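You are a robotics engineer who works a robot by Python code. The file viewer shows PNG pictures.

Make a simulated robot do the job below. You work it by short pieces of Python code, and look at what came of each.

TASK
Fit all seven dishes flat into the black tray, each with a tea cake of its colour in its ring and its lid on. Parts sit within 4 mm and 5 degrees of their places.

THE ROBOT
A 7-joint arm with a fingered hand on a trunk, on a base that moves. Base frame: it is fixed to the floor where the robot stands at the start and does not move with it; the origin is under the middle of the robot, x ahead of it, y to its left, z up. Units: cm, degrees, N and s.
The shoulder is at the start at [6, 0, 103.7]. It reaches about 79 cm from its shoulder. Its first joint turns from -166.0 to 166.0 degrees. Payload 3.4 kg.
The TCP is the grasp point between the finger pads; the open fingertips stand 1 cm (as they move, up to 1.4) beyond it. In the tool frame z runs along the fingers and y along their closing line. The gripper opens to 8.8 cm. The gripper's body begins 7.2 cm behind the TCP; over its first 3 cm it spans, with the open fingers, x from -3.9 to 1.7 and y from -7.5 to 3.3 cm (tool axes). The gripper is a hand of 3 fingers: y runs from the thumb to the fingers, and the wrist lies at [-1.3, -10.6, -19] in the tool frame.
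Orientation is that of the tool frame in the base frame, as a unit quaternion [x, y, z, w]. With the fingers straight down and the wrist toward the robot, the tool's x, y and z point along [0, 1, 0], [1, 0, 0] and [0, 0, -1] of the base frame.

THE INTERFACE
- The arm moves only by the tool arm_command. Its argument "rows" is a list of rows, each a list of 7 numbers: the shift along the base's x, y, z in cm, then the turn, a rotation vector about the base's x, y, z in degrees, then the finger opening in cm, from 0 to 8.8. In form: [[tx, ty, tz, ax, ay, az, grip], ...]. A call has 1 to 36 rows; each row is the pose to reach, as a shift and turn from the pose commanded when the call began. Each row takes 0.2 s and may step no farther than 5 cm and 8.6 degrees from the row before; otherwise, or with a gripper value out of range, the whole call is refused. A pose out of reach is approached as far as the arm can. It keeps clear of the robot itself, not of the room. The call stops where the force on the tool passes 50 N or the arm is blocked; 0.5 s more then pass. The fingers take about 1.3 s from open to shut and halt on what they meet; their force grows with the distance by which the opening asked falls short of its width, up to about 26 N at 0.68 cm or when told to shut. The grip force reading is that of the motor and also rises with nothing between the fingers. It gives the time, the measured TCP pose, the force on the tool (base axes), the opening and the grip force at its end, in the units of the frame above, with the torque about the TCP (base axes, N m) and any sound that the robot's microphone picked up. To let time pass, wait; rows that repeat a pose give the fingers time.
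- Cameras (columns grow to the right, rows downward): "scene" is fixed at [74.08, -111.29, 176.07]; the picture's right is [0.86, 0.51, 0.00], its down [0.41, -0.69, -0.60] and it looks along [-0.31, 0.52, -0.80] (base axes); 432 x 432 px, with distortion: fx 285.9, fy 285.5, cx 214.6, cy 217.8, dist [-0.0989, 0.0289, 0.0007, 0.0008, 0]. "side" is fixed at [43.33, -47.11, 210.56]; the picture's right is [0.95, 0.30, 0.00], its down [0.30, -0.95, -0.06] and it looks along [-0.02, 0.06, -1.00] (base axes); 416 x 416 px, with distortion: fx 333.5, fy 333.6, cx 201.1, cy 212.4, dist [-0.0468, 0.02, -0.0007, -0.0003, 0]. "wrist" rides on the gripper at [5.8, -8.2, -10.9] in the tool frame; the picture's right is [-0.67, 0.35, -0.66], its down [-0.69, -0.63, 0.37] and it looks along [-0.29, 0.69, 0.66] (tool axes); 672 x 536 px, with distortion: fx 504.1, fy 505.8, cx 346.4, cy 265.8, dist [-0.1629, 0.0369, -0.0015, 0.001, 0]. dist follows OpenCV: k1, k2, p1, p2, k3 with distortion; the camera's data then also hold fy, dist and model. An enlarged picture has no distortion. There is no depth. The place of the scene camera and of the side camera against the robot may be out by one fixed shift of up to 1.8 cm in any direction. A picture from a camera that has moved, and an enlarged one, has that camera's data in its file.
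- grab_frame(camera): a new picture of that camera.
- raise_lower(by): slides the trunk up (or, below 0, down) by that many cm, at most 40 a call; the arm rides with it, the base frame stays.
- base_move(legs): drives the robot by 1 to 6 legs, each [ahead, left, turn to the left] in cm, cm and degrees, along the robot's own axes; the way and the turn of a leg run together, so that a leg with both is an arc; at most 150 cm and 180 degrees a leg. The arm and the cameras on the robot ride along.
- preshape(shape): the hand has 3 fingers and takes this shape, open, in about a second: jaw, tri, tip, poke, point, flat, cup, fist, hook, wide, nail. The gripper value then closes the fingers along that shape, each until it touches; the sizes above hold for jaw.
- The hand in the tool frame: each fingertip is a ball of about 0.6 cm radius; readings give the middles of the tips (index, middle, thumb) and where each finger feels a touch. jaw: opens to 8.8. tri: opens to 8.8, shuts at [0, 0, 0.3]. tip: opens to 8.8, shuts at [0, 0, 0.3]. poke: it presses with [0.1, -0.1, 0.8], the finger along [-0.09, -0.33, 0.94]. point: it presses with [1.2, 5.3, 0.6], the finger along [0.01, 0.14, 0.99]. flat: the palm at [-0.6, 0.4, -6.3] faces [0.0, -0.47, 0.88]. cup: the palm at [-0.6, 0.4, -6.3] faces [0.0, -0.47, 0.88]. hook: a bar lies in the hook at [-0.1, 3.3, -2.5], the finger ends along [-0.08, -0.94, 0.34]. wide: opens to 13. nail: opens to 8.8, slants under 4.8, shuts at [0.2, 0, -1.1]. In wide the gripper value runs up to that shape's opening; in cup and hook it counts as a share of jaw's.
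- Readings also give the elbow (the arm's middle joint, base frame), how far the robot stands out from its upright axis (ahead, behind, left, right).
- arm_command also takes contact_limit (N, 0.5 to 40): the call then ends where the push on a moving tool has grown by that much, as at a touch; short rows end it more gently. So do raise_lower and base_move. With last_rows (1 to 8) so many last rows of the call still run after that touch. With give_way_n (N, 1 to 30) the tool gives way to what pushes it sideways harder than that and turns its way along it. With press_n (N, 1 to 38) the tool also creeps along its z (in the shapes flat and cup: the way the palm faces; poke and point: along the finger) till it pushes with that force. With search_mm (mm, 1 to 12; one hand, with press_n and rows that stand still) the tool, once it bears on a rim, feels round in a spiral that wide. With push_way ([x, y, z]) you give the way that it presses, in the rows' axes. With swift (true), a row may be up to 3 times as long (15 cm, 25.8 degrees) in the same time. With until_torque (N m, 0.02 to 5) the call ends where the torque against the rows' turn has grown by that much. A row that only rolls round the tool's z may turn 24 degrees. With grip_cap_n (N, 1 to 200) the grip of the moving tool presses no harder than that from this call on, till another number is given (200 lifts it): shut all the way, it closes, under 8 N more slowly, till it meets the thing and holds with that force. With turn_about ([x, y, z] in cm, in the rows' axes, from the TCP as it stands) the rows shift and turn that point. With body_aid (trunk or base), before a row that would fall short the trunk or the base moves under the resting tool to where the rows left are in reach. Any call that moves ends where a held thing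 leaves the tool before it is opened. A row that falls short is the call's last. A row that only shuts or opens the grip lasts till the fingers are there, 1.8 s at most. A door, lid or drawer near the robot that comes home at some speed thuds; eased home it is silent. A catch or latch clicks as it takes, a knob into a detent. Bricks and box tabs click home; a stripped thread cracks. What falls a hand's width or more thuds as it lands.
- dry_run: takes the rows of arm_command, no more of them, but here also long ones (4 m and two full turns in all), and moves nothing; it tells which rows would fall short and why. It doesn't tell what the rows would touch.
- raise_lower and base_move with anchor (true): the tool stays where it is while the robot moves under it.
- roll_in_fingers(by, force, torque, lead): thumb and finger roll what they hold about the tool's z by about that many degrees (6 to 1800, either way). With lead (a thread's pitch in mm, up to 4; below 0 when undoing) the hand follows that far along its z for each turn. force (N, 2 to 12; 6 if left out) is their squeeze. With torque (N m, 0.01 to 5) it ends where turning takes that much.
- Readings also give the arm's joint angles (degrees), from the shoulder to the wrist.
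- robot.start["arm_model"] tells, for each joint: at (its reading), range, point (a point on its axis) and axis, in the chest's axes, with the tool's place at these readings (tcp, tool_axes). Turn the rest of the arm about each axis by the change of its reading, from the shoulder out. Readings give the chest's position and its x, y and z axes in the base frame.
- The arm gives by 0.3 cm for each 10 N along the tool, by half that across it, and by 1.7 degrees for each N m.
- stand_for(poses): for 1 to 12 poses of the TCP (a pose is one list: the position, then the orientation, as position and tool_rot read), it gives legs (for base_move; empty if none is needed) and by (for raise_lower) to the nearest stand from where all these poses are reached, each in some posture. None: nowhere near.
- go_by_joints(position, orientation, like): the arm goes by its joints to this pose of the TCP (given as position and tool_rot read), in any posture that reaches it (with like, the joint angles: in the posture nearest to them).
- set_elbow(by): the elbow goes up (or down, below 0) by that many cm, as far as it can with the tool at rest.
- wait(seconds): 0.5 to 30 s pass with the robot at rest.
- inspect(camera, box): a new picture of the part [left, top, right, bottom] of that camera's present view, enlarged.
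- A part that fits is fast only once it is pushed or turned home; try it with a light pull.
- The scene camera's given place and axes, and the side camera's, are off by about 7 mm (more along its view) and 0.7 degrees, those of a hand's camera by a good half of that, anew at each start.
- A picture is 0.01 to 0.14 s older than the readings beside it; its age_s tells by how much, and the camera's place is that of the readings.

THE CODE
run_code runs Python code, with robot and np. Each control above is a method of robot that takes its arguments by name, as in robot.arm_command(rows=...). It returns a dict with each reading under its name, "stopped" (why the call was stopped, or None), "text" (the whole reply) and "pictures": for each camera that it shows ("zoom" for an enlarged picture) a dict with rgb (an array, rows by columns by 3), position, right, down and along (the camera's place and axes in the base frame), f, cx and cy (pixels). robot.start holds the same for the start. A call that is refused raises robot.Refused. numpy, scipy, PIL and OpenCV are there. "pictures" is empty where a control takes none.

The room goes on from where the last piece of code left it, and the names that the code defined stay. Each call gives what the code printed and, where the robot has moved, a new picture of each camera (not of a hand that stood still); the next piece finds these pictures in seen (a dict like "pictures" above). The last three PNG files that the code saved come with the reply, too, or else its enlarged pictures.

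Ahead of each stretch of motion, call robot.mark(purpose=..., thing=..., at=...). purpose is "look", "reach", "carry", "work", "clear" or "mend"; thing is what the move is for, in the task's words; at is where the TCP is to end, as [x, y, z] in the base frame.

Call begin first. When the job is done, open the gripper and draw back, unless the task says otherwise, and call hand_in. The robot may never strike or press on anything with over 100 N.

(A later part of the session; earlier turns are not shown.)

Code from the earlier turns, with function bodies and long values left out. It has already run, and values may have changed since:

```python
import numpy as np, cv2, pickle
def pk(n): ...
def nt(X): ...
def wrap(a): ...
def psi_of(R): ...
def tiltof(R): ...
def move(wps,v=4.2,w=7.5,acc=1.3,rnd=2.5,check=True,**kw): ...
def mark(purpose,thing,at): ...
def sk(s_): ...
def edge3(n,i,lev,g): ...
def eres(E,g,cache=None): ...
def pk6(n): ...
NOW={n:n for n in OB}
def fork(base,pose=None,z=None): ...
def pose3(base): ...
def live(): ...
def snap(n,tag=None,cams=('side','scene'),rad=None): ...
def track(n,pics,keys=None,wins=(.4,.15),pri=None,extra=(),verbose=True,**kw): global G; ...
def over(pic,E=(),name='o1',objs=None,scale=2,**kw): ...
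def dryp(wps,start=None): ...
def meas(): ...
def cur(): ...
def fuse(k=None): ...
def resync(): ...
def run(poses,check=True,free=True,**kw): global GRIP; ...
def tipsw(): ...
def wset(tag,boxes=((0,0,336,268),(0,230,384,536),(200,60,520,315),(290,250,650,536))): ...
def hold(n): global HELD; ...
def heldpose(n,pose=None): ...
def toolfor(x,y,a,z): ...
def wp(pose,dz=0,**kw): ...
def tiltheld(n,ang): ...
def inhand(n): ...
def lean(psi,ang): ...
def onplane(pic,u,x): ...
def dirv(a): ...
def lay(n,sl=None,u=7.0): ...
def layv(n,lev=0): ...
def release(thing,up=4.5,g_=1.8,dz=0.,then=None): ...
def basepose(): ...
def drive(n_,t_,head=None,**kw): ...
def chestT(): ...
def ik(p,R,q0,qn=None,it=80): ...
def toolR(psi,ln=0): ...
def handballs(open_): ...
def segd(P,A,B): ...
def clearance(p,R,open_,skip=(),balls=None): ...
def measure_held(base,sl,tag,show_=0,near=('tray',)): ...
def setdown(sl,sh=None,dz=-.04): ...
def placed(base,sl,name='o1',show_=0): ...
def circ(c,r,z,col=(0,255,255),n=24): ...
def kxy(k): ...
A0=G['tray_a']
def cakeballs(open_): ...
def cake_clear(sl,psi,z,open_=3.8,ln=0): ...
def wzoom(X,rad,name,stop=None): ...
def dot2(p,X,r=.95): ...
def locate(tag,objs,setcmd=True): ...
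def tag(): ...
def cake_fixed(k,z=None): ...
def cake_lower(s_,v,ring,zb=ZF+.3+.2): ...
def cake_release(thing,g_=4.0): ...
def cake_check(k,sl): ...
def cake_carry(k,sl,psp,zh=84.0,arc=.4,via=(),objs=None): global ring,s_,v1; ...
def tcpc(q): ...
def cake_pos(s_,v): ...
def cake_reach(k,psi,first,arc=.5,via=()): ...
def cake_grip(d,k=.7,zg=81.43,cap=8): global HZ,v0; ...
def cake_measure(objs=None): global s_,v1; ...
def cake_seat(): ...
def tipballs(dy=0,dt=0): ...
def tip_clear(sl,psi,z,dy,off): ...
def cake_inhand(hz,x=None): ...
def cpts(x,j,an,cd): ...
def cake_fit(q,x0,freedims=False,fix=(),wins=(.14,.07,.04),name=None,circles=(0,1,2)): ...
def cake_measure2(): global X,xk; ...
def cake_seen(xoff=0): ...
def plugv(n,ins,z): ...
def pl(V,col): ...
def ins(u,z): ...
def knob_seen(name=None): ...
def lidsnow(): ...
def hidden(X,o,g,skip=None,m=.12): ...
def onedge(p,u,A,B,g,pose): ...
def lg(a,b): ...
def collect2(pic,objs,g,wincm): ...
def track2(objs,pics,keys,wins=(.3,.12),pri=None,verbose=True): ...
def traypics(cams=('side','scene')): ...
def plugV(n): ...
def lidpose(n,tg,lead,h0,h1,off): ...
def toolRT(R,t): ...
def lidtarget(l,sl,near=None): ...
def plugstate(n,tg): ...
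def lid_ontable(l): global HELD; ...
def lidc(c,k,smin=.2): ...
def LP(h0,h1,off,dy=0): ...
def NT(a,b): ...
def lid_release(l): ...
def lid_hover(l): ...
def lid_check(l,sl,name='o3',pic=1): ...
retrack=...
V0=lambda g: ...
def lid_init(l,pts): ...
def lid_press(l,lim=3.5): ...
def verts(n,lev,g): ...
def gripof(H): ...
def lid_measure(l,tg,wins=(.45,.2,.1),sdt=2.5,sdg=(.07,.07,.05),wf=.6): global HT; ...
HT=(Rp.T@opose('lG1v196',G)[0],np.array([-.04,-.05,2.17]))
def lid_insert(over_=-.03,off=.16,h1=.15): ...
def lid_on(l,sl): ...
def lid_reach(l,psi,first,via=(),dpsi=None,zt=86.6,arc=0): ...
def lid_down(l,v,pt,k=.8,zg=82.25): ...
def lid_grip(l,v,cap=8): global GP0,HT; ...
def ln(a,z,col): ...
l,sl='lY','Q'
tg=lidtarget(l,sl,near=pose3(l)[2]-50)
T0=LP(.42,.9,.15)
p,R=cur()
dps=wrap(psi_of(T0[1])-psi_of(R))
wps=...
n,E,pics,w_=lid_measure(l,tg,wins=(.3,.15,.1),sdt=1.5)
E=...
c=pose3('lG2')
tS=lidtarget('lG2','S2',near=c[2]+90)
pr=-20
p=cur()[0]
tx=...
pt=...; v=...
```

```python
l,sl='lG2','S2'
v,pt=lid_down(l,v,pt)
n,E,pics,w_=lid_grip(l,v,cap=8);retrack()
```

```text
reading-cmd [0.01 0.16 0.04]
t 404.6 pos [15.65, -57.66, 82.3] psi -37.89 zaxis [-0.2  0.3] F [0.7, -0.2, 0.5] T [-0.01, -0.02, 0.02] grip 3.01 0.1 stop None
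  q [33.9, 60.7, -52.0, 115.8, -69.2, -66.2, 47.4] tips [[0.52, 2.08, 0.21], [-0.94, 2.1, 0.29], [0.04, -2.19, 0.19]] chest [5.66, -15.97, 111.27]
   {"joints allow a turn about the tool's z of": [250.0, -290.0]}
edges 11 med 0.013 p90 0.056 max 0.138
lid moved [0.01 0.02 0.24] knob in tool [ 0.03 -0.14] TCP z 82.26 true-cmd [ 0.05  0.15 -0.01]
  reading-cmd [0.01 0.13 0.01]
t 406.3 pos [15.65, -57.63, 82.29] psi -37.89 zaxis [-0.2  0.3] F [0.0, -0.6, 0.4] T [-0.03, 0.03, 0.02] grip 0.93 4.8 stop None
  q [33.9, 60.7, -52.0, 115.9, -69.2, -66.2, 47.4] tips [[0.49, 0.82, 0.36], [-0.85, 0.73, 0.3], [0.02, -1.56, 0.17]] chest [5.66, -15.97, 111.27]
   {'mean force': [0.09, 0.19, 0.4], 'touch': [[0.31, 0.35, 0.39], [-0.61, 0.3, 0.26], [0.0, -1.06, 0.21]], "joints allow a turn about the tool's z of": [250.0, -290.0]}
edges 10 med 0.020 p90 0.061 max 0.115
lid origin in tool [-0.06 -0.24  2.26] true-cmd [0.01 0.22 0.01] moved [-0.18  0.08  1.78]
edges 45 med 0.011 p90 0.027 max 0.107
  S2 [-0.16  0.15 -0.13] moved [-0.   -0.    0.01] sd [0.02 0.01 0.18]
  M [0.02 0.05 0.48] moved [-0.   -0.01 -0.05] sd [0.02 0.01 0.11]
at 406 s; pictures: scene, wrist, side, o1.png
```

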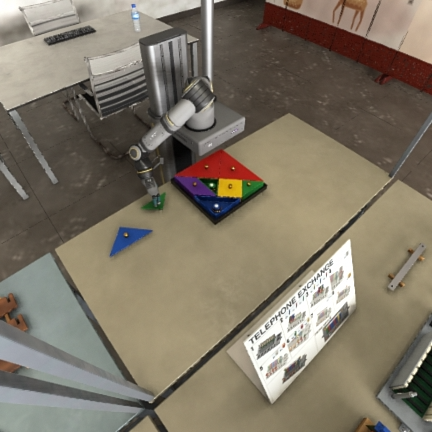

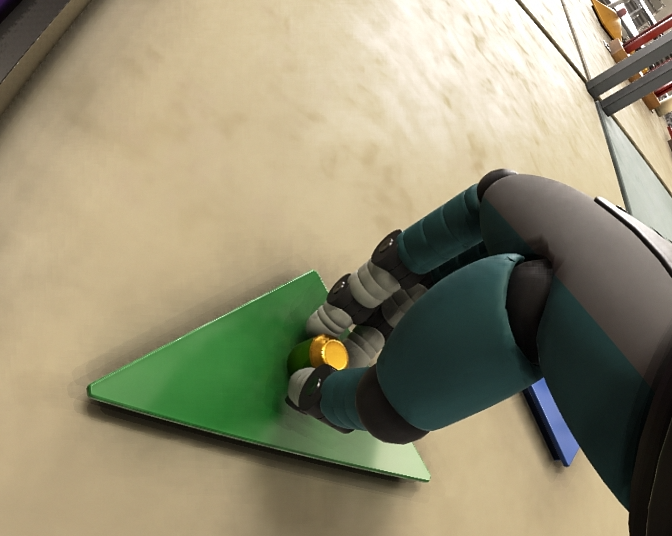

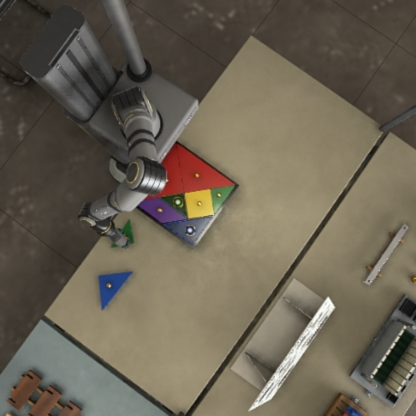

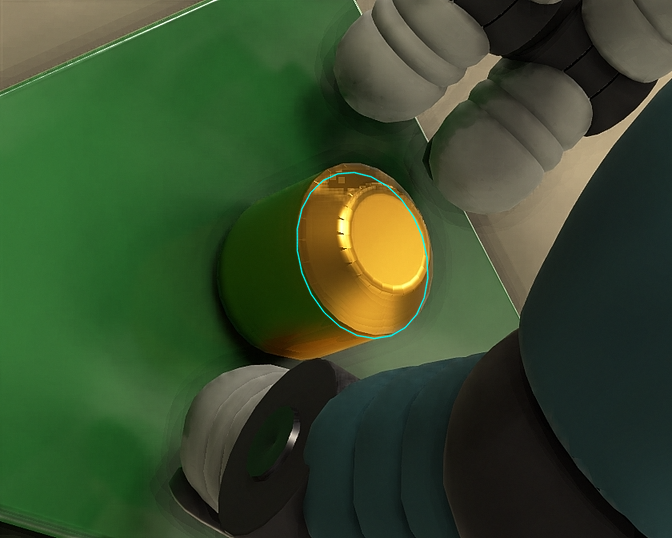

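```python
lead=2;n=NOW[l];tg=lidtarget(l,sl,near=pose3(l)[2]+90)
T0=LP(.5,1.0,.15);p,R=cur();dps=wrap(psi_of(T0[1])-psi_of(R));print(dps,T0[0],tiltof(T0[1]))
wps=[dict(p=np.r_[p[:2],90.]),dict(p=np.r_[T0[0][:2],90.],psi=psi_of(T0[1]),tilt=tiltof(T0[1]),arc=.5),wp(T0,v=1.)]
mark('carry','green lid',LP(-.6,-.6,0)[0])
move(wps,v=3.0,w=7,acc=.6,rnd=1.6)
n,E,pics,w_=lid_measure(l,tg,wins=(.7,.4,.2,.1),sdt=3,sdg=(.12,.12,.06));GP0=gripof(HT)
over(w_[0],E,'o1',scale=1,objs=[n]);over(w_[1],E,'o2',scale=1,objs=[n]);over(pics[1],E,'o3',objs=[n])
```

```text
87.54295140884636 [ 30.65 -38.31  87.4 ] [-4.72  1.82  0.07]
  reading-cmd [ 0.09  0.   -0.02]
t 411.0 pos [30.74, -38.31, 87.38] psi 49.56 zaxis [-2.  -4.5] F [0.9, -0.3, -0.7] T [-0.01, -0.03, 0.01] grip 0.82 5.4 stop None
  q [-6.7, 43.4, -57.4, 127.8, -108.0, -72.8, 13.7] tips [[0.64, 0.73, 0.42], [-0.85, 0.73, 0.3], [0.0, -1.53, 0.2]] chest [5.7, -15.93, 111.28]
   {'touch': [[0.42, 0.46, 0.41], [-0.61, 0.37, 0.28], [-0.06, -1.05, 0.17]], "joints allow a turn about the tool's z of": [40.0, -200.0]}
lid edges 14 med 0.006 max 0.076; ref 30 med 0.022 sd [0.03 0.02 0.23 0.04 0.59 0.51]
grip point [-0.07 -0.25  0.45] was [-0.05 -0.25  0.41] turn since last [ 2.62 -0.48 -4.16] true-cmd [ 0.03  0.15 -0.02]
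off dish [-0.01 -0.14] yaw 4.09 plug corners (dish axes) [[0.18, -0.53, 1.18], [0.15, 0.3, 0.92], [-0.26, -0.18, 0.3]]
at 411 s; pictures: scene, wrist, side, o1.png, o2.png, o3.png
```

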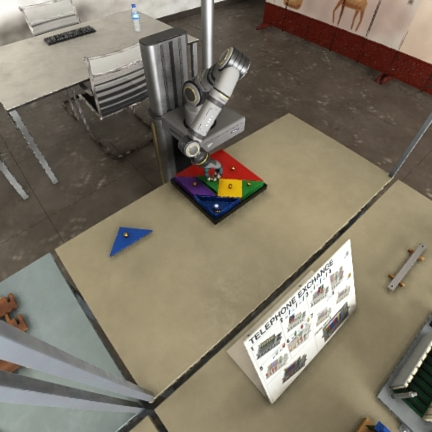

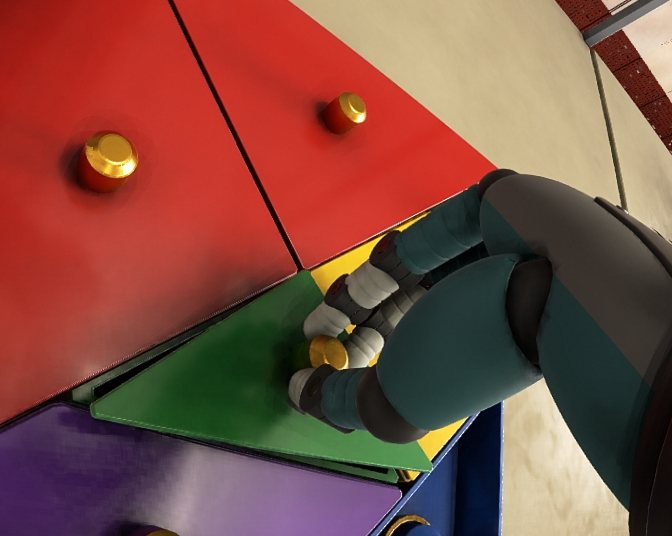

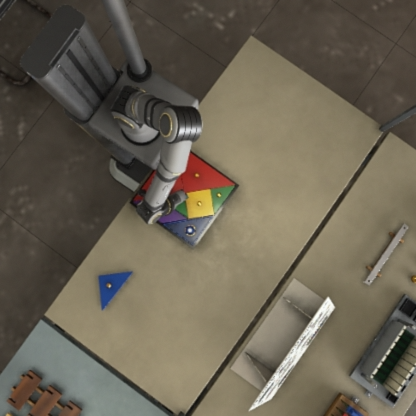

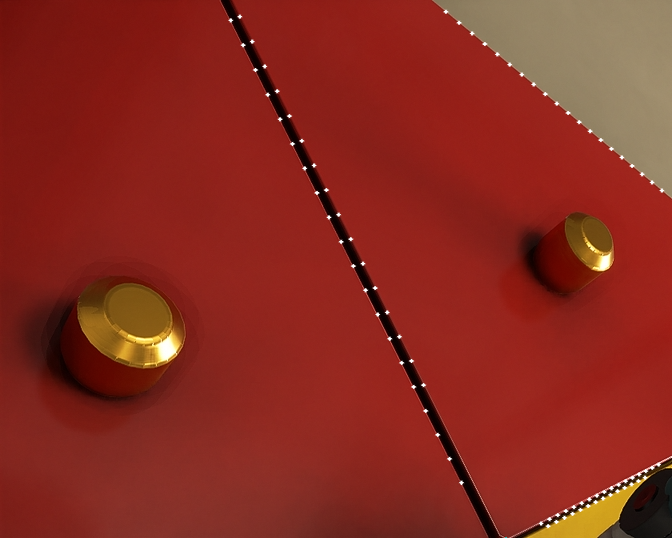

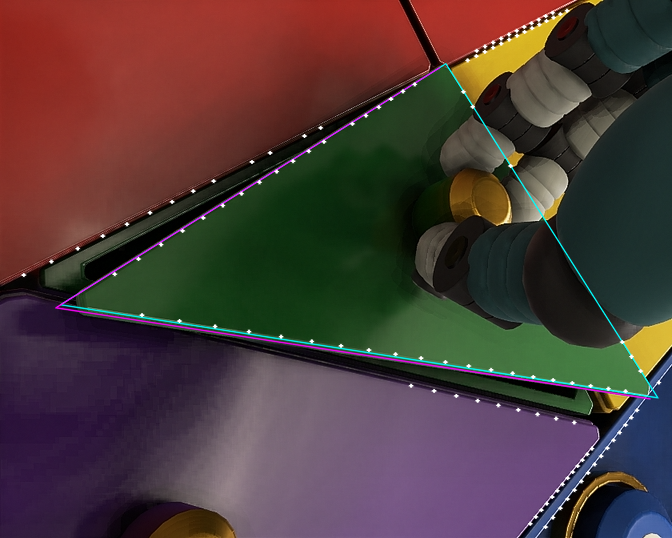

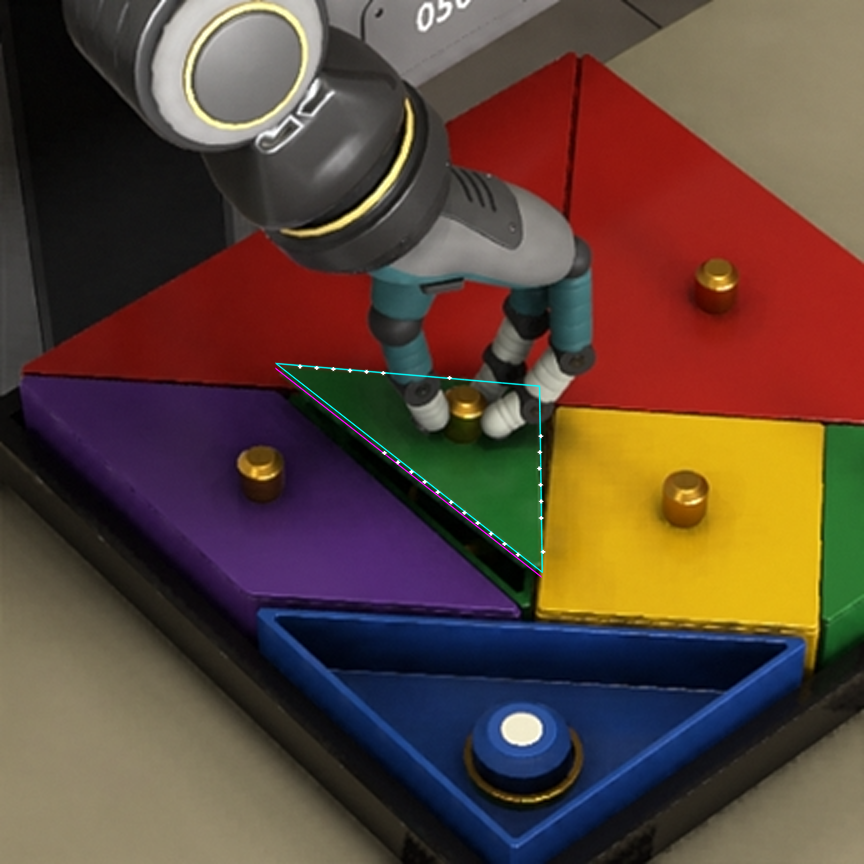

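```python
move([wp(LP(.12,.62,.16))],v=.3,w=1.5,acc=.25,rnd=0)
n,E,pics,w_=lid_measure(l,tg,wins=(.4,.2,.1),sdt=1.5)
over(w_[1],E,'o2',scale=1,objs=[n])
```

```text
reading-cmd [0.08 0.03 0.08]
t 412.2 pos [30.68, -38.45, 87.16] psi 45.56 zaxis [-0.2 -2.6] F [0.0, -0.2, -0.4] T [-0.01, 0.01, 0.01] grip 0.82 5.4 stop None
  q [-3.2, 44.1, -55.8, 128.2, -105.2, -74.4, 13.2] tips [[0.64, 0.73, 0.42], [-0.85, 0.73, 0.3], [0.0, -1.53, 0.2]] chest [5.69, -15.93, 111.28]
   {'touch': [[0.38, 0.37, 0.42], [-0.62, 0.44, 0.29], [0.03, -1.01, 0.27]], "joints allow a turn about the tool's z of": [40.0, -210.0]}
lid edges 14 med 0.012 max 0.049; ref 29 med 0.018 sd [0.03 0.02 0.23 0.03 0.54 0.5 ]
grip point [-0.07 -0.23  0.44] was [-0.07 -0.25  0.45] turn since last [-0.07  0.19  0.17] true-cmd [-0.04  0.23 -0.07]
off dish [-0.08 -0.14] yaw -0.13 plug corners (dish axes) [[-0.09, -0.12, 0.57], [-0.09, -0.14, 0.59], [-0.08, -0.15, 0.08]]
at 412 s; pictures: scene, wrist, side, o2.png
```

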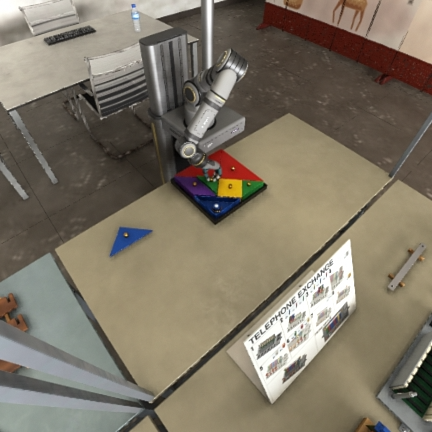

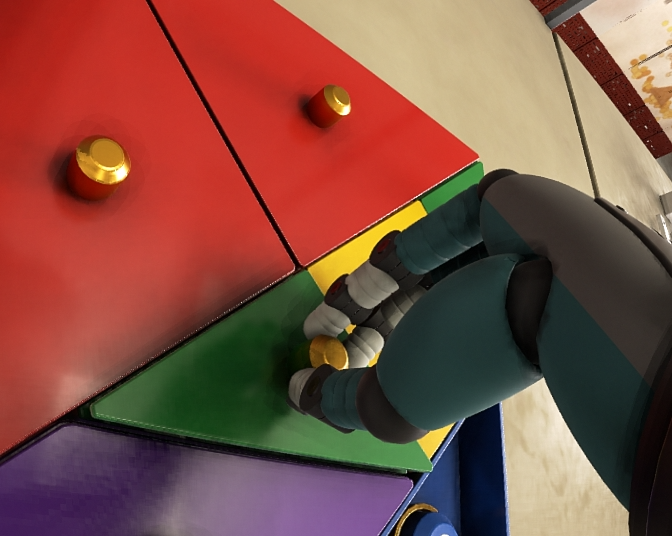

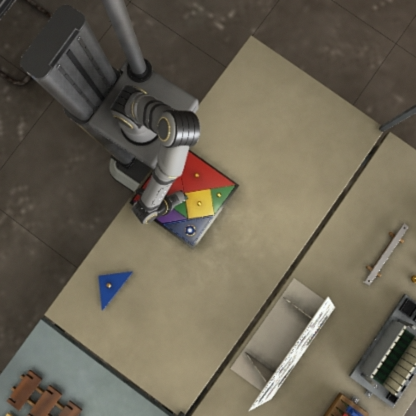

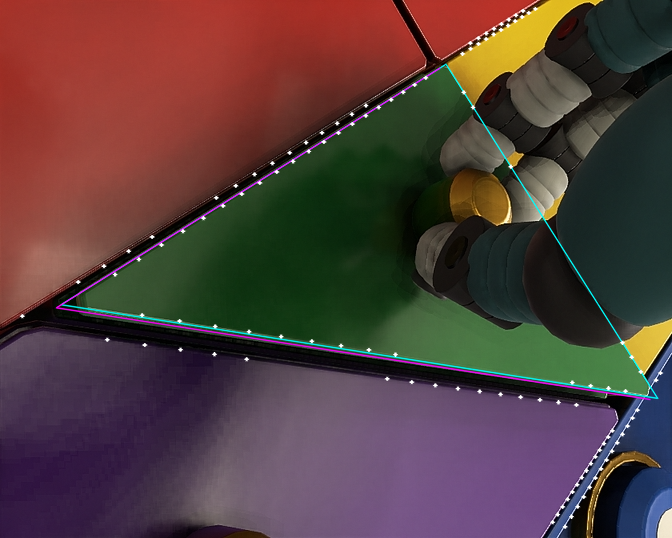

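```python
tg0=tg.copy();tg=tg0+np.r_[NT(.04,0),0]
r=move([wp(LP(-.35,.15,.14)),wp(LP(-.38,.12,.01)),wp(LP(-.46,-.2,.01)),wp(LP(-.55,-.52,.03)),wp(LP(-.66,-.66,.04))],v=.2,w=1.4,acc=.2,rnd=0,contact_limit=3)
tg=tg0
n,E,pics,w_=lid_measure(l,tg,wins=(.3,.15,.1),sdt=1.5);print(lay(n,sl))
over(w_[1],[],'o2',scale=1,objs=[]);over(pics[1],[],'o3',objs=[])
```

```text
resync; off by [0.12 0.11 0.28]
t 414.4 pos [30.82, -38.52, 86.35] psi 45.69 zaxis [0.6 1.1] F [0.6, 0.0, 1.3] T [0.0, -0.02, 0.0] grip 0.61 7.2 stop stopped in row 8: the force on the tool changed by as much as was asked; the commanded pose now lies on the row's line, as far along as the tool got
  q [1.2, 47.4, -52.8, 124.7, -105.2, -78.1, 13.4] tips [[0.64, 0.73, 0.42], [-0.88, 0.74, 0.41], [0.17, -1.35, 0.32]] chest [5.69, -15.93, 111.27]
   {'touch': [[0.41, 0.43, 0.31], [-0.46, 0.44, 0.38], [0.09, -1.08, 0.26]], "joints allow a turn about the tool's z of": [50.0, -210.0], 'stopped in row 8': "the force on the tool changed by as much as was asked; the commanded pose now lies on the row's line, as far along as the tool got"}
lid edges 14 med 0.017 max 0.098; ref 29 med 0.014 sd [0.03 0.02 0.26 0.04 0.62 0.54]
grip point [-0.11 -0.2   0.4 ] was [-0.07 -0.25  0.45] turn since last [ 3.34 -1.88  1.1 ] true-cmd [-0.08  0.14 -0.  ]
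off dish [ 0.16 -0.18] yaw -1.13 plug corners (dish axes) [[0.11, -0.06, -0.06], [0.11, -0.3, -0.08], [0.23, -0.2, -0.56]]
[-0.   -0.03 -1.26]
at 414 s; pictures: scene, wrist, side, o2.png, o3.png
```

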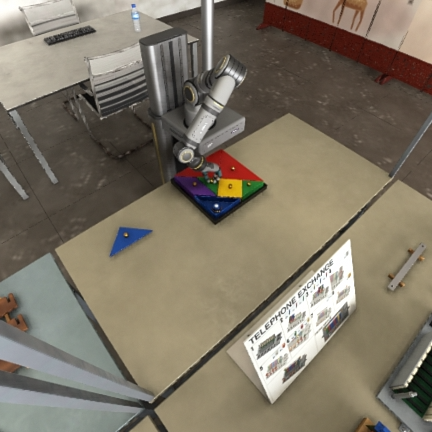

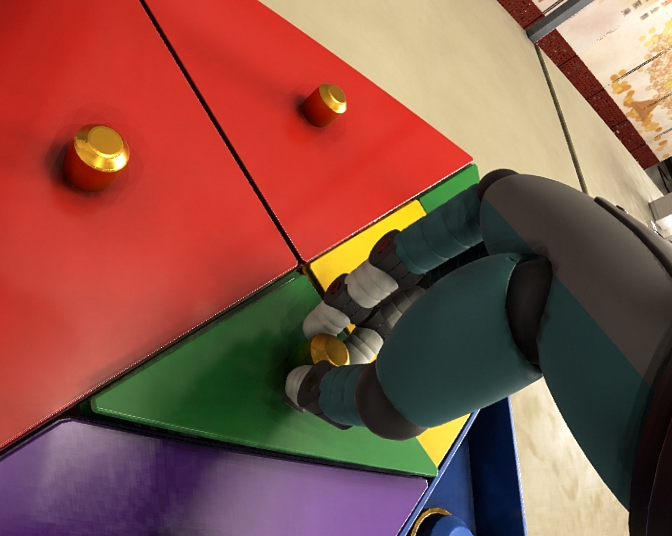

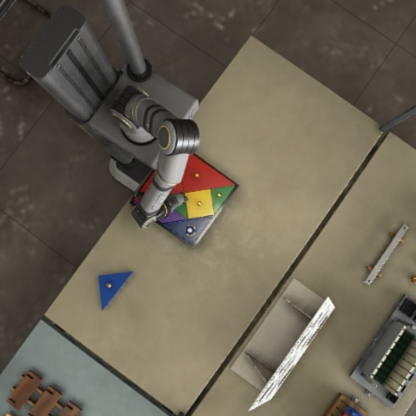

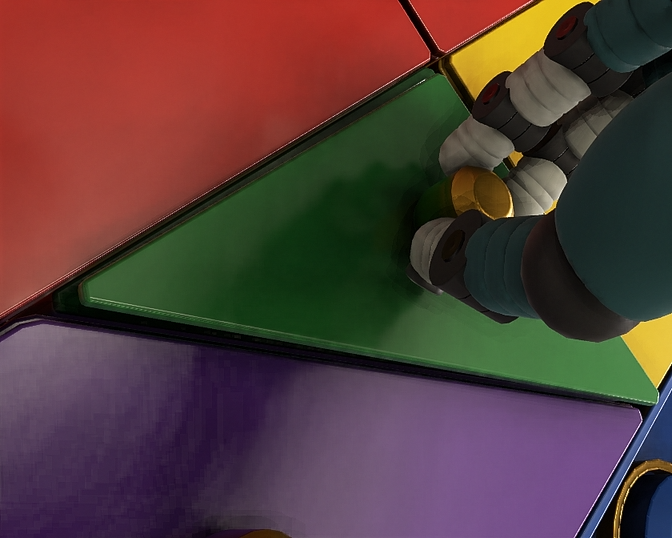

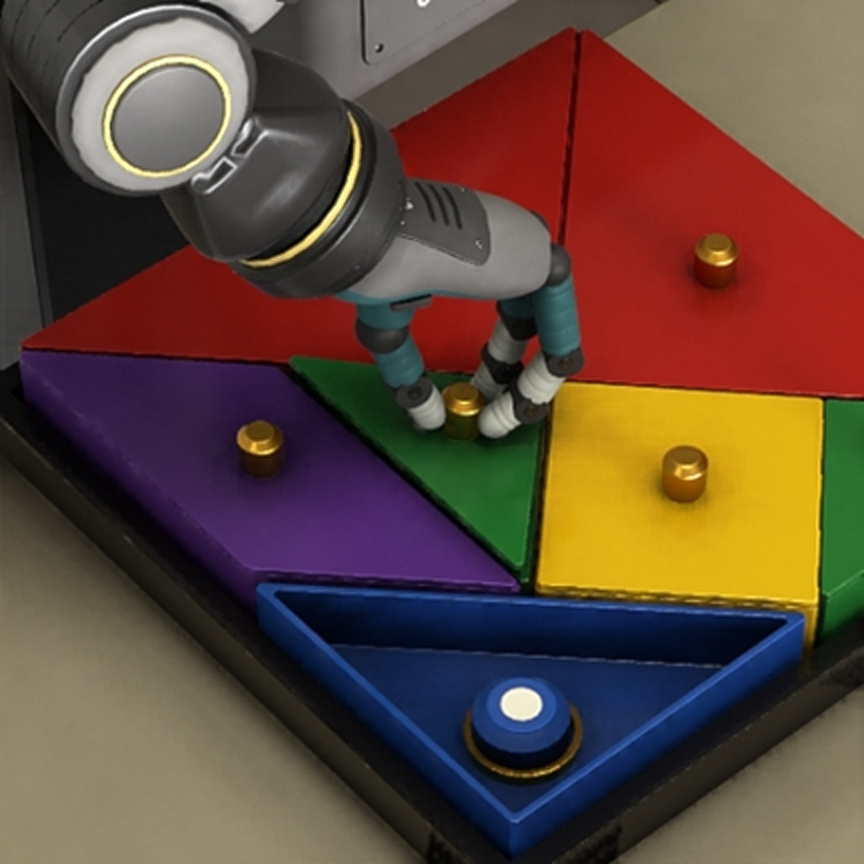

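```python
mark('mend','green lid',LP(-.6,-.6,0)[0])
r=move([wp(LP(-.5,.05,.0)),wp(LP(-.54,-.25,-.01)),wp(LP(-.58,-.55,0)),wp(LP(-.66,-.66,.01))],v=.14,w=1.2,acc=.14,rnd=0,contact_limit=3)
n,E,pics,w_=lid_measure(l,tg,wins=(.4,.2,.1),sdt=2);print(lay(n,sl))
over(w_[1],[],'o2',scale=1,objs=[]);over(pics[1],[],'o3',objs=[])
```

```text
reading-cmd [-0.11 -0.07  0.11]
t 416.4 pos [30.54, -38.55, 86.09] psi 46.61 zaxis [2.5 6. ] F [0.7, 1.1, 0.5] T [-0.02, -0.01, -0.01] grip 0.78 6.0 stop None
  q [6.4, 50.6, -50.0, 120.8, -106.5, -83.6, 12.7] tips [[0.63, 0.7, 0.32], [-0.88, 0.74, 0.41], [0.06, -1.49, 0.22]] chest [5.69, -15.93, 111.28]
   {'touch': [[0.35, 0.41, 0.27], [-0.64, 0.45, 0.36], [-0.06, -1.01, 0.35]], "joints allow a turn about the tool's z of": [60.0, -210.0]}
lid edges 14 med 0.015 max 0.067; ref 31 med 0.013 sd [0.03 0.02 0.27 0.04 0.57 0.57]
grip point [-0.09 -0.24  0.38] was [-0.07 -0.25  0.45] turn since last [-0.64  0.71 -0.  ] true-cmd [-0.11  0.1   0.09]
off dish [-0.09 -0.09] yaw -0.05 plug corners (dish axes) [[-0.1, -0.08, -0.55], [-0.1, -0.09, -0.58], [-0.09, -0.09, -0.43]]
[-0.26  0.06 -0.17]
at 416 s; pictures: scene, wrist, side, o2.png, o3.png
```

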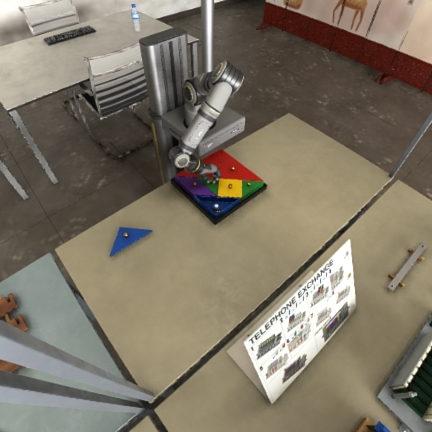

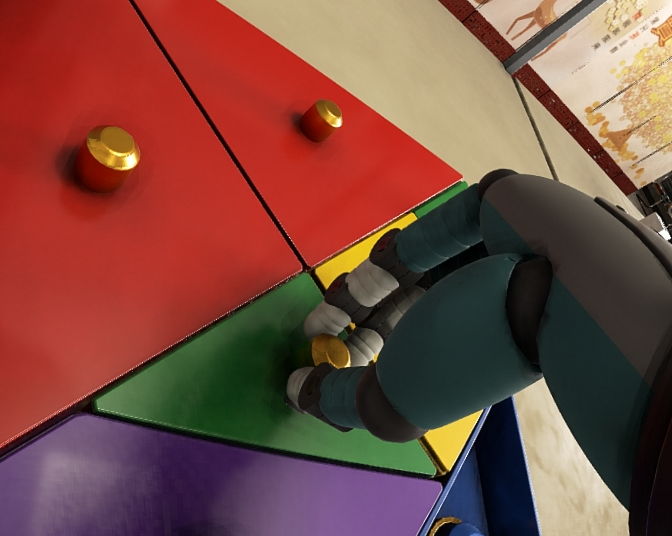

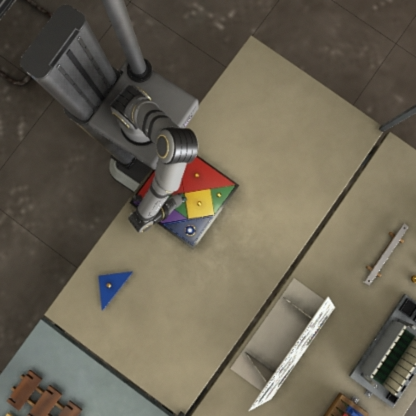

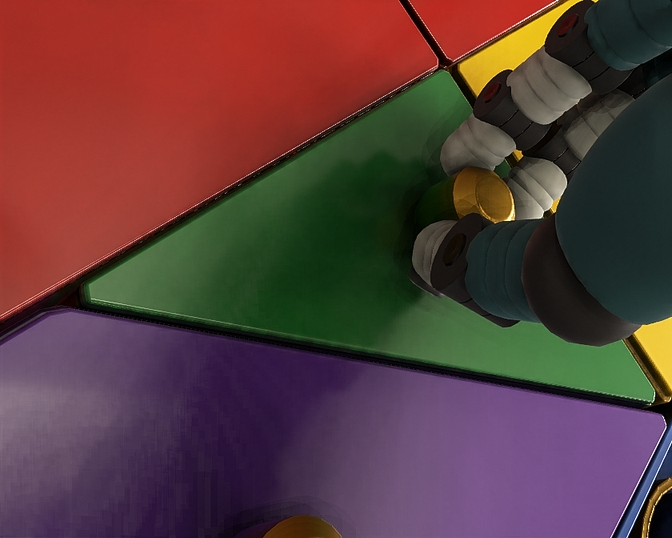

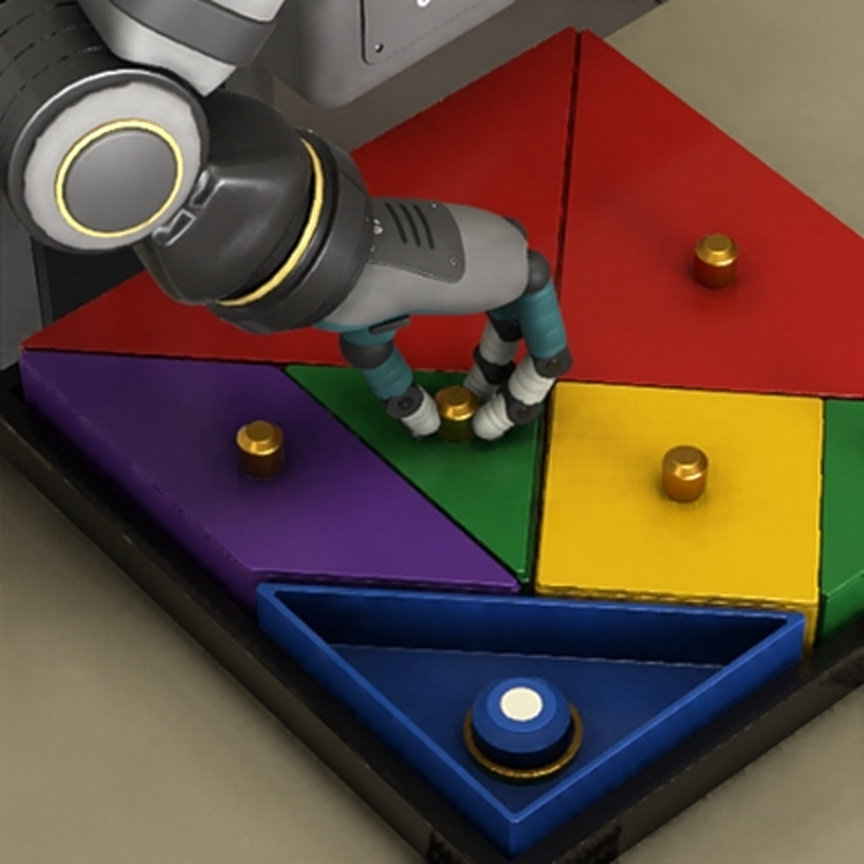

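```python
p,R=cur();dd=np.r_[NT(.15,0),0];mark('work','green lid',p+dd+[0,0,-.1])
r=run([(p+dd,R,0)]+[(p+dd+[0,0,-.07*i],R,0) for i in range(1,6)],check=False,free=False,contact_limit=3.5);print(r['stopped'],meas()[0]-p)
n,E,pics,w_=lid_measure(l,tg,wins=(.3,.15,.1),sdt=1.5);print(lay(n,sl));over(pics[1],[],'o3',objs=[])
```

```text
resync; off by [0.07 0.01 0.27]
stopped in row 5: the force on the tool changed by as much as was asked; the commanded pose now lies on the row's line, as far along as the tool got [ 0.21 -0.03 -0.08]
lid edges 14 med 0.019 max 0.123; ref 32 med 0.012 sd [0.03 0.02 0.28 0.04 0.54 0.54]
grip point [-0.12 -0.23  0.37] was [-0.07 -0.25  0.45] turn since last [ 1.32 -0.71  0.35] true-cmd [-0.1   0.06  0.06]
off dish [ 0.17 -0.13] yaw -0.43 plug corners (dish axes) [[0.16, -0.09, -0.61], [0.16, -0.18, -0.61], [0.2, -0.13, -0.63]]
[ 0.01  0.02 -0.55]
at 418 s; pictures: scene, wrist, side, o3.png
```

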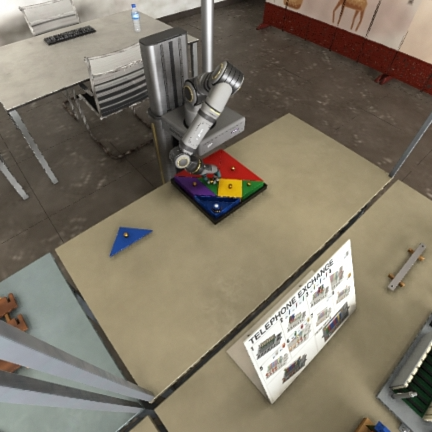

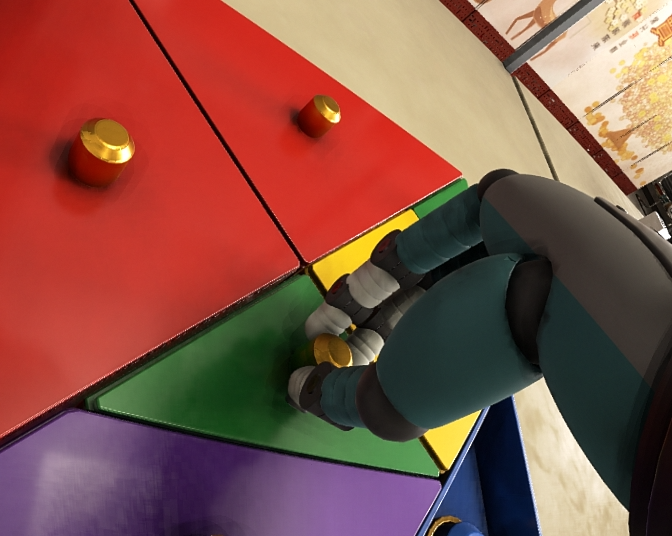

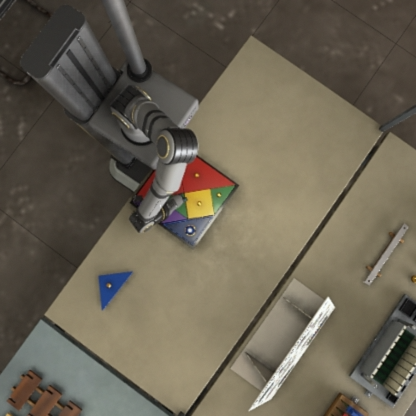

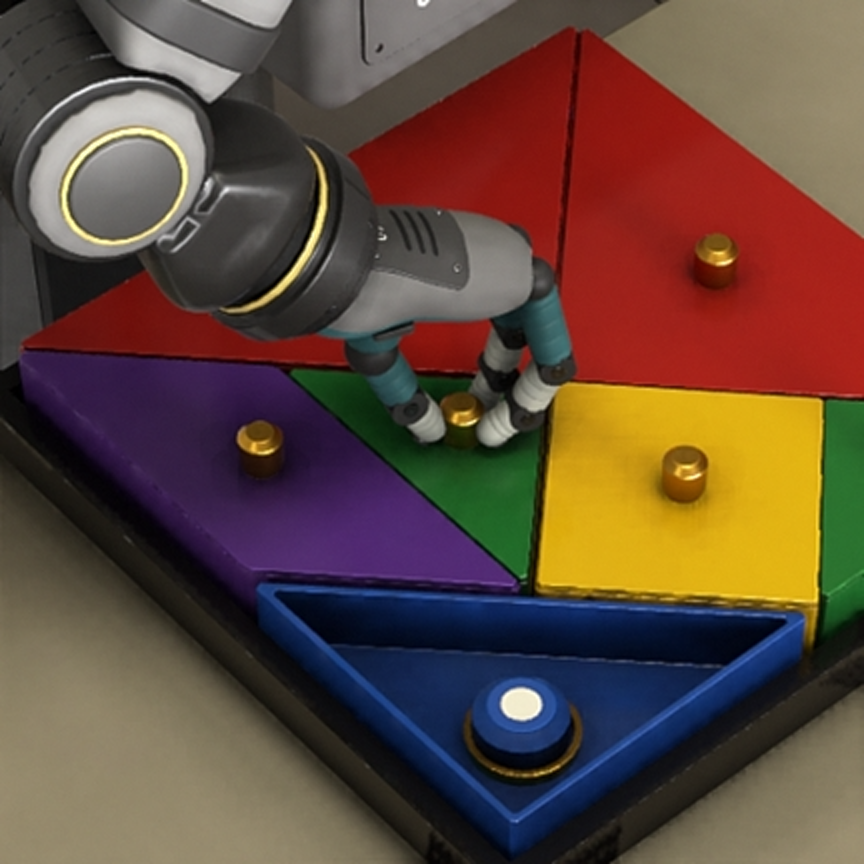

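```python
c=pose3('lB');tS=lidtarget('lB','M',near=c[2]+137);p=cur()[0]
for pr in (-35,-45,-55):
    tx=dryp([dict(p=np.r_[p[:2],88.9]),dict(p=np.r_[c[:2],87.],psi=pr+A0,tilt=[0,0,0],arc=.5),dict(p=np.r_[c[:2],82.1]),dict(p=np.r_[c[:2],86.5]),dict(p=np.r_[NT(54,-45),88.2],dpsi=(tS[2]-c[2])*.85),dict(p=np.r_[tS[:2],88.2],dpsi=(tS[2]-c[2])*.15+8,tilt=[3,3,0]),dict(p=np.r_[tS[:2],85.9])]);print(pr,tx[:400],tS[2]-c[2])
    if tx.startswith('every'):break
if tx.startswith('every'):
    lid_on(l,sl);first=lid_release(l);first[0]['p'][2]=89.2
    v,pt=lid_reach('lB',pr+A0,first,zt=87.,arc=.5)
    _=lid_check('lG2','S2')
```

```text
-35 every row is in reach 137.64703388699667
  reading-cmd [-0.11  0.01  0.04]
  reading-cmd [-0.05 -0.06  0.05]
t 423.7 pos [15.34, -76.78, 83.65] psi -52.91 zaxis [-0.1  0.3] F [-0.7, 0.1, 0.3] T [-0.04, 0.0, -0.01] grip 2.93 0.1 stop None
  q [50.5, 78.1, -53.0, 62.8, -78.7, -55.4, 92.9] tips [[0.52, 2.06, 0.39], [-1.0, 2.01, 0.27], [-0.08, -2.15, 0.26]] chest [5.65, -15.96, 111.29]
   {"joints allow a turn about the tool's z of": [50.0, -30.0]}
edges 12 med 0.007 p90 0.082 max 0.094
lid moved [-0.03  0.01 -0.  ] knob in tool [ 0.17 -0.19] TCP z 83.79 true-cmd [-0.05 -0.04  0.16]
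edges 6 med 0.008 p90 0.023 max 0.027
lG2 off slot [-0.02  0.06 -0.07] plug corners [[0.14, -0.09, -0.54], [0.14, -0.08, -0.54], [0.14, -0.09, -0.54]]
at 424 s; pictures: scene, wrist, side, o1.png, o3.png
```

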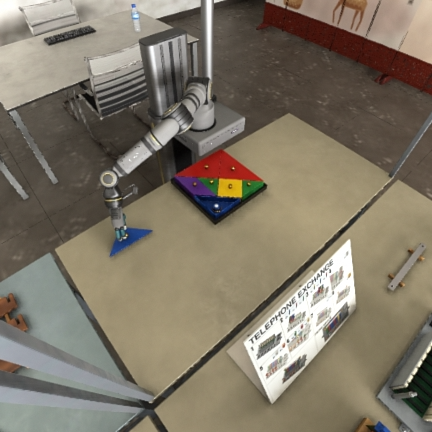

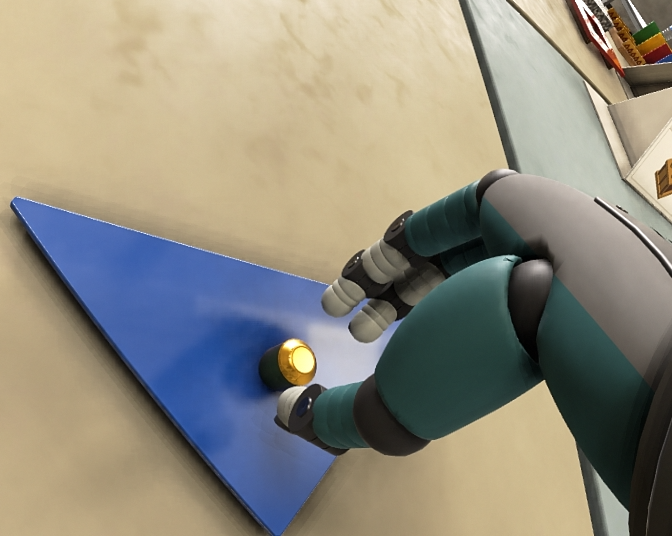

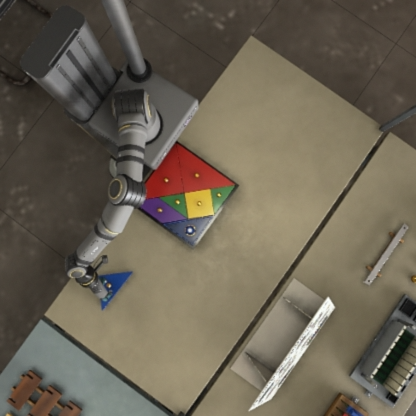

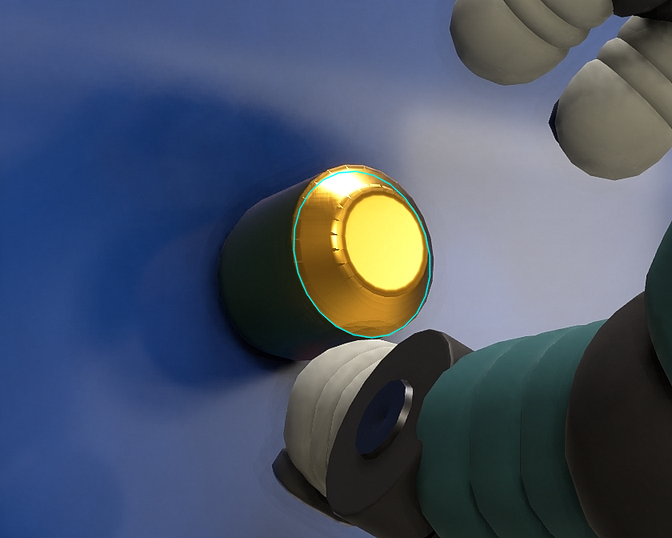

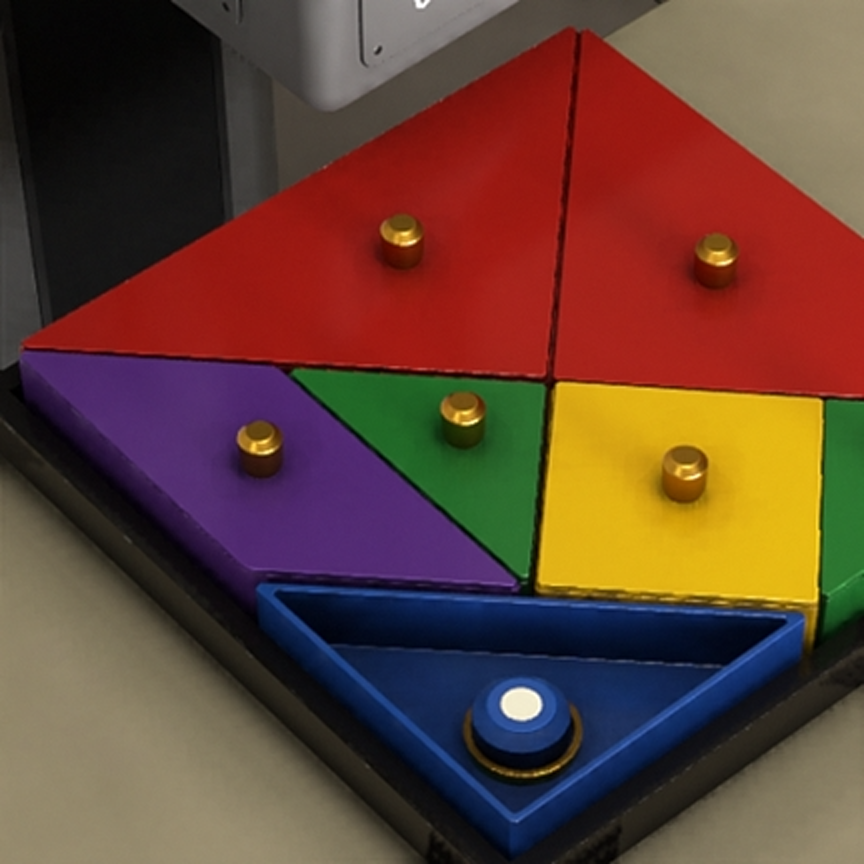

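```python
l,sl='lB','M'
v,pt=lid_down(l,v,pt)
n,E,pics,w_=lid_grip(l,v,cap=9);retrack()
```

```text
reading-cmd [-0.15 -0.14  0.19]
t 424.9 pos [15.25, -76.82, 82.36] psi -52.91 zaxis [-0.1  0.3] F [-0.1, -0.3, -0.1] T [-0.01, -0.02, 0.01] grip 2.93 0.0 stop None
  q [51.1, 79.7, -52.0, 62.0, -77.7, -54.4, 91.8] tips [[0.52, 2.06, 0.39], [-1.0, 2.01, 0.27], [-0.08, -2.15, 0.26]] chest [5.65, -15.96, 111.29]
   {"joints allow a turn about the tool's z of": [50.0, -30.0]}
edges 13 med 0.007 p90 0.081 max 0.094
lid moved [ 0.   -0.01  0.01] knob in tool [ 0.12 -0.04] TCP z 82.27 true-cmd [-0.09  0.08  0.04]
  reading-cmd [-0.16 -0.01  0.05]
t 426.6 pos [15.19, -76.73, 82.28] psi -52.91 zaxis [-0.1  0.3] F [0.5, 0.3, -0.2] T [0.0, -0.02, 0.0] grip 0.72 6.4 stop None
  q [51.1, 79.7, -52.0, 62.1, -77.6, -54.4, 91.7] tips [[0.42, 0.92, 0.43], [-0.87, 0.5, 0.33], [-0.12, -1.41, 0.26]] chest [5.65, -15.96, 111.29]
   {'mean force': [0.06, 0.14, 0.1], 'touch': [[0.35, 0.52, 0.4], [-0.6, 0.18, 0.28], [0.01, -0.99, 0.34]], "joints allow a turn about the tool's z of": [50.0, -30.0]}
edges 13 med 0.008 p90 0.029 max 0.076
lid origin in tool [ 0.01 -0.2   2.21] true-cmd [-0.    0.09  0.  ] moved [-0.1   0.09  0.32]
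edges 25 med 0.012 p90 0.030 max 0.050
  M [0.03 0.05 0.48] moved [ 0.01  0.   -0.01] sd [0.02 0.01 0.11]
at 427 s; pictures: scene, wrist, side, o1.png
```

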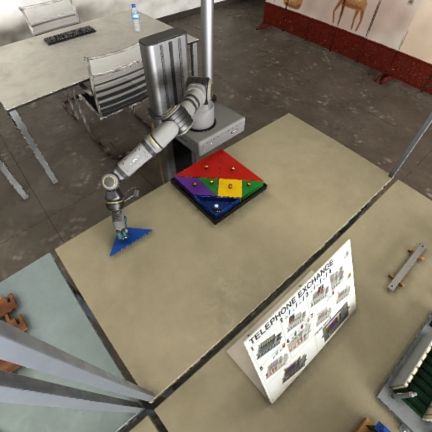

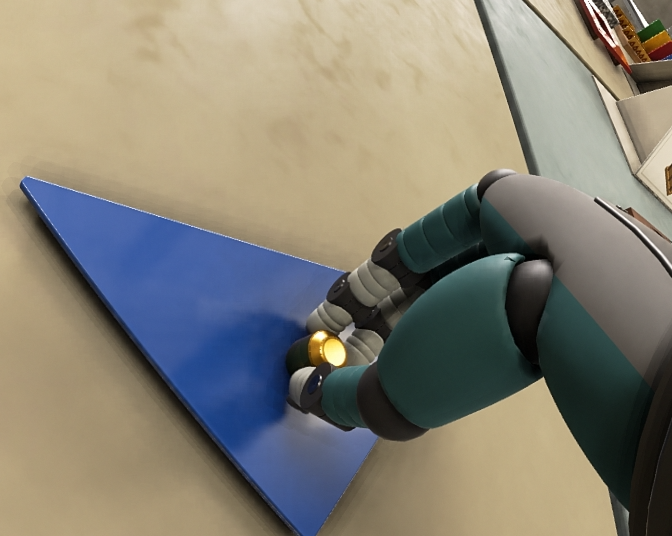

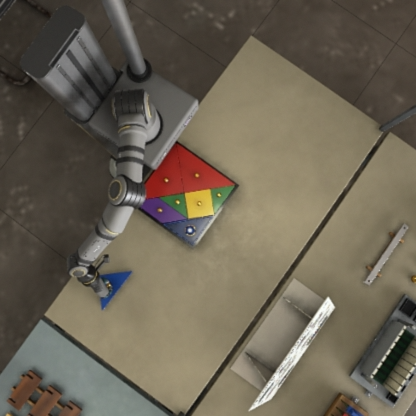

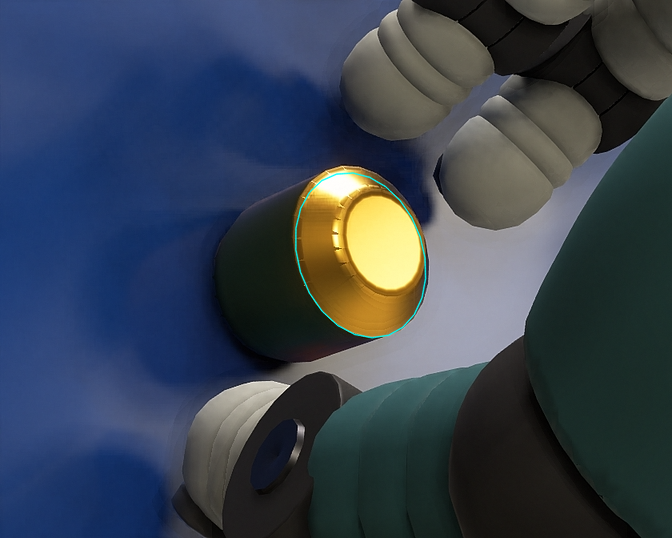

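```python
lead=2;n=NOW[l];tg=lidtarget(l,sl,near=pose3(l)[2]+137)
T0=LP(.62,1.25,.15);p,R=cur();dps=wrap(psi_of(T0[1])-psi_of(R));print(dps,T0[0],tiltof(T0[1]))
wps=[dict(p=np.r_[p[:2],86.]),dict(p=np.r_[NT(51,-45),88.7],dpsi=dps*.82),dict(p=np.r_[T0[0][:2],88.7],psi=psi_of(T0[1]),tilt=tiltof(T0[1]),v=2.2),wp(T0,v=1.)]
mark('carry','blue lid',LP(-.6,-.6,0)[0])
move(wps,v=3.0,w=7.5,acc=.6,rnd=1.8)
n,E,pics,w_=lid_measure(l,tg,wins=(.8,.4,.2,.1),sdt=3,sdg=(.12,.12,.06));GP0=gripof(HT)
over(w_[0],E,'o1',scale=1,objs=[n]);over(w_[1],E,'o2',scale=1,objs=[n]);over(pics[1],E,'o3',objs=[n])
```

```text
137.2841291701286 [ 38.32 -47.    87.58] [3.32 2.03 0.06]
  reading-cmd [ 0.13  0.06 -0.08]
t 432.4 pos [38.45, -46.94, 87.5] psi 84.42 zaxis [-2.2  3.5] F [0.1, 1.1, 0.1] T [0.0, 0.01, -0.04] grip 0.5 8.9 stop None
  q [8.2, 71.1, -53.5, 73.7, -116.0, -103.3, 11.7] tips [[0.39, 0.82, 0.39], [-0.87, 0.5, 0.33], [0.01, -1.42, 0.36]] chest [5.75, -15.94, 111.68]
   {'touch': [[0.35, 0.64, 0.4], [-0.57, 0.2, 0.23], [0.06, -1.0, 0.22]], "joints allow a turn about the tool's z of": [150.0, -210.0]}
lid edges 16 med 0.012 max 0.143; ref 38 med 0.022 sd [0.03 0.03 0.3  0.04 0.59 0.56]
grip point [ 0.06 -0.23  0.45] was [ 0.02 -0.21  0.36] turn since last [ 2.63 -2.71  3.09] true-cmd [-0.02  0.25 -0.04]
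off dish [-0.17  0.31] yaw -3.01 plug corners (dish axes) [[-0.28, 0.12, 0.98], [-0.31, -0.8, 0.79], [0.17, -0.35, 0.77]]
at 432 s; pictures: scene, wrist, side, o1.png, o2.png, o3.png
```

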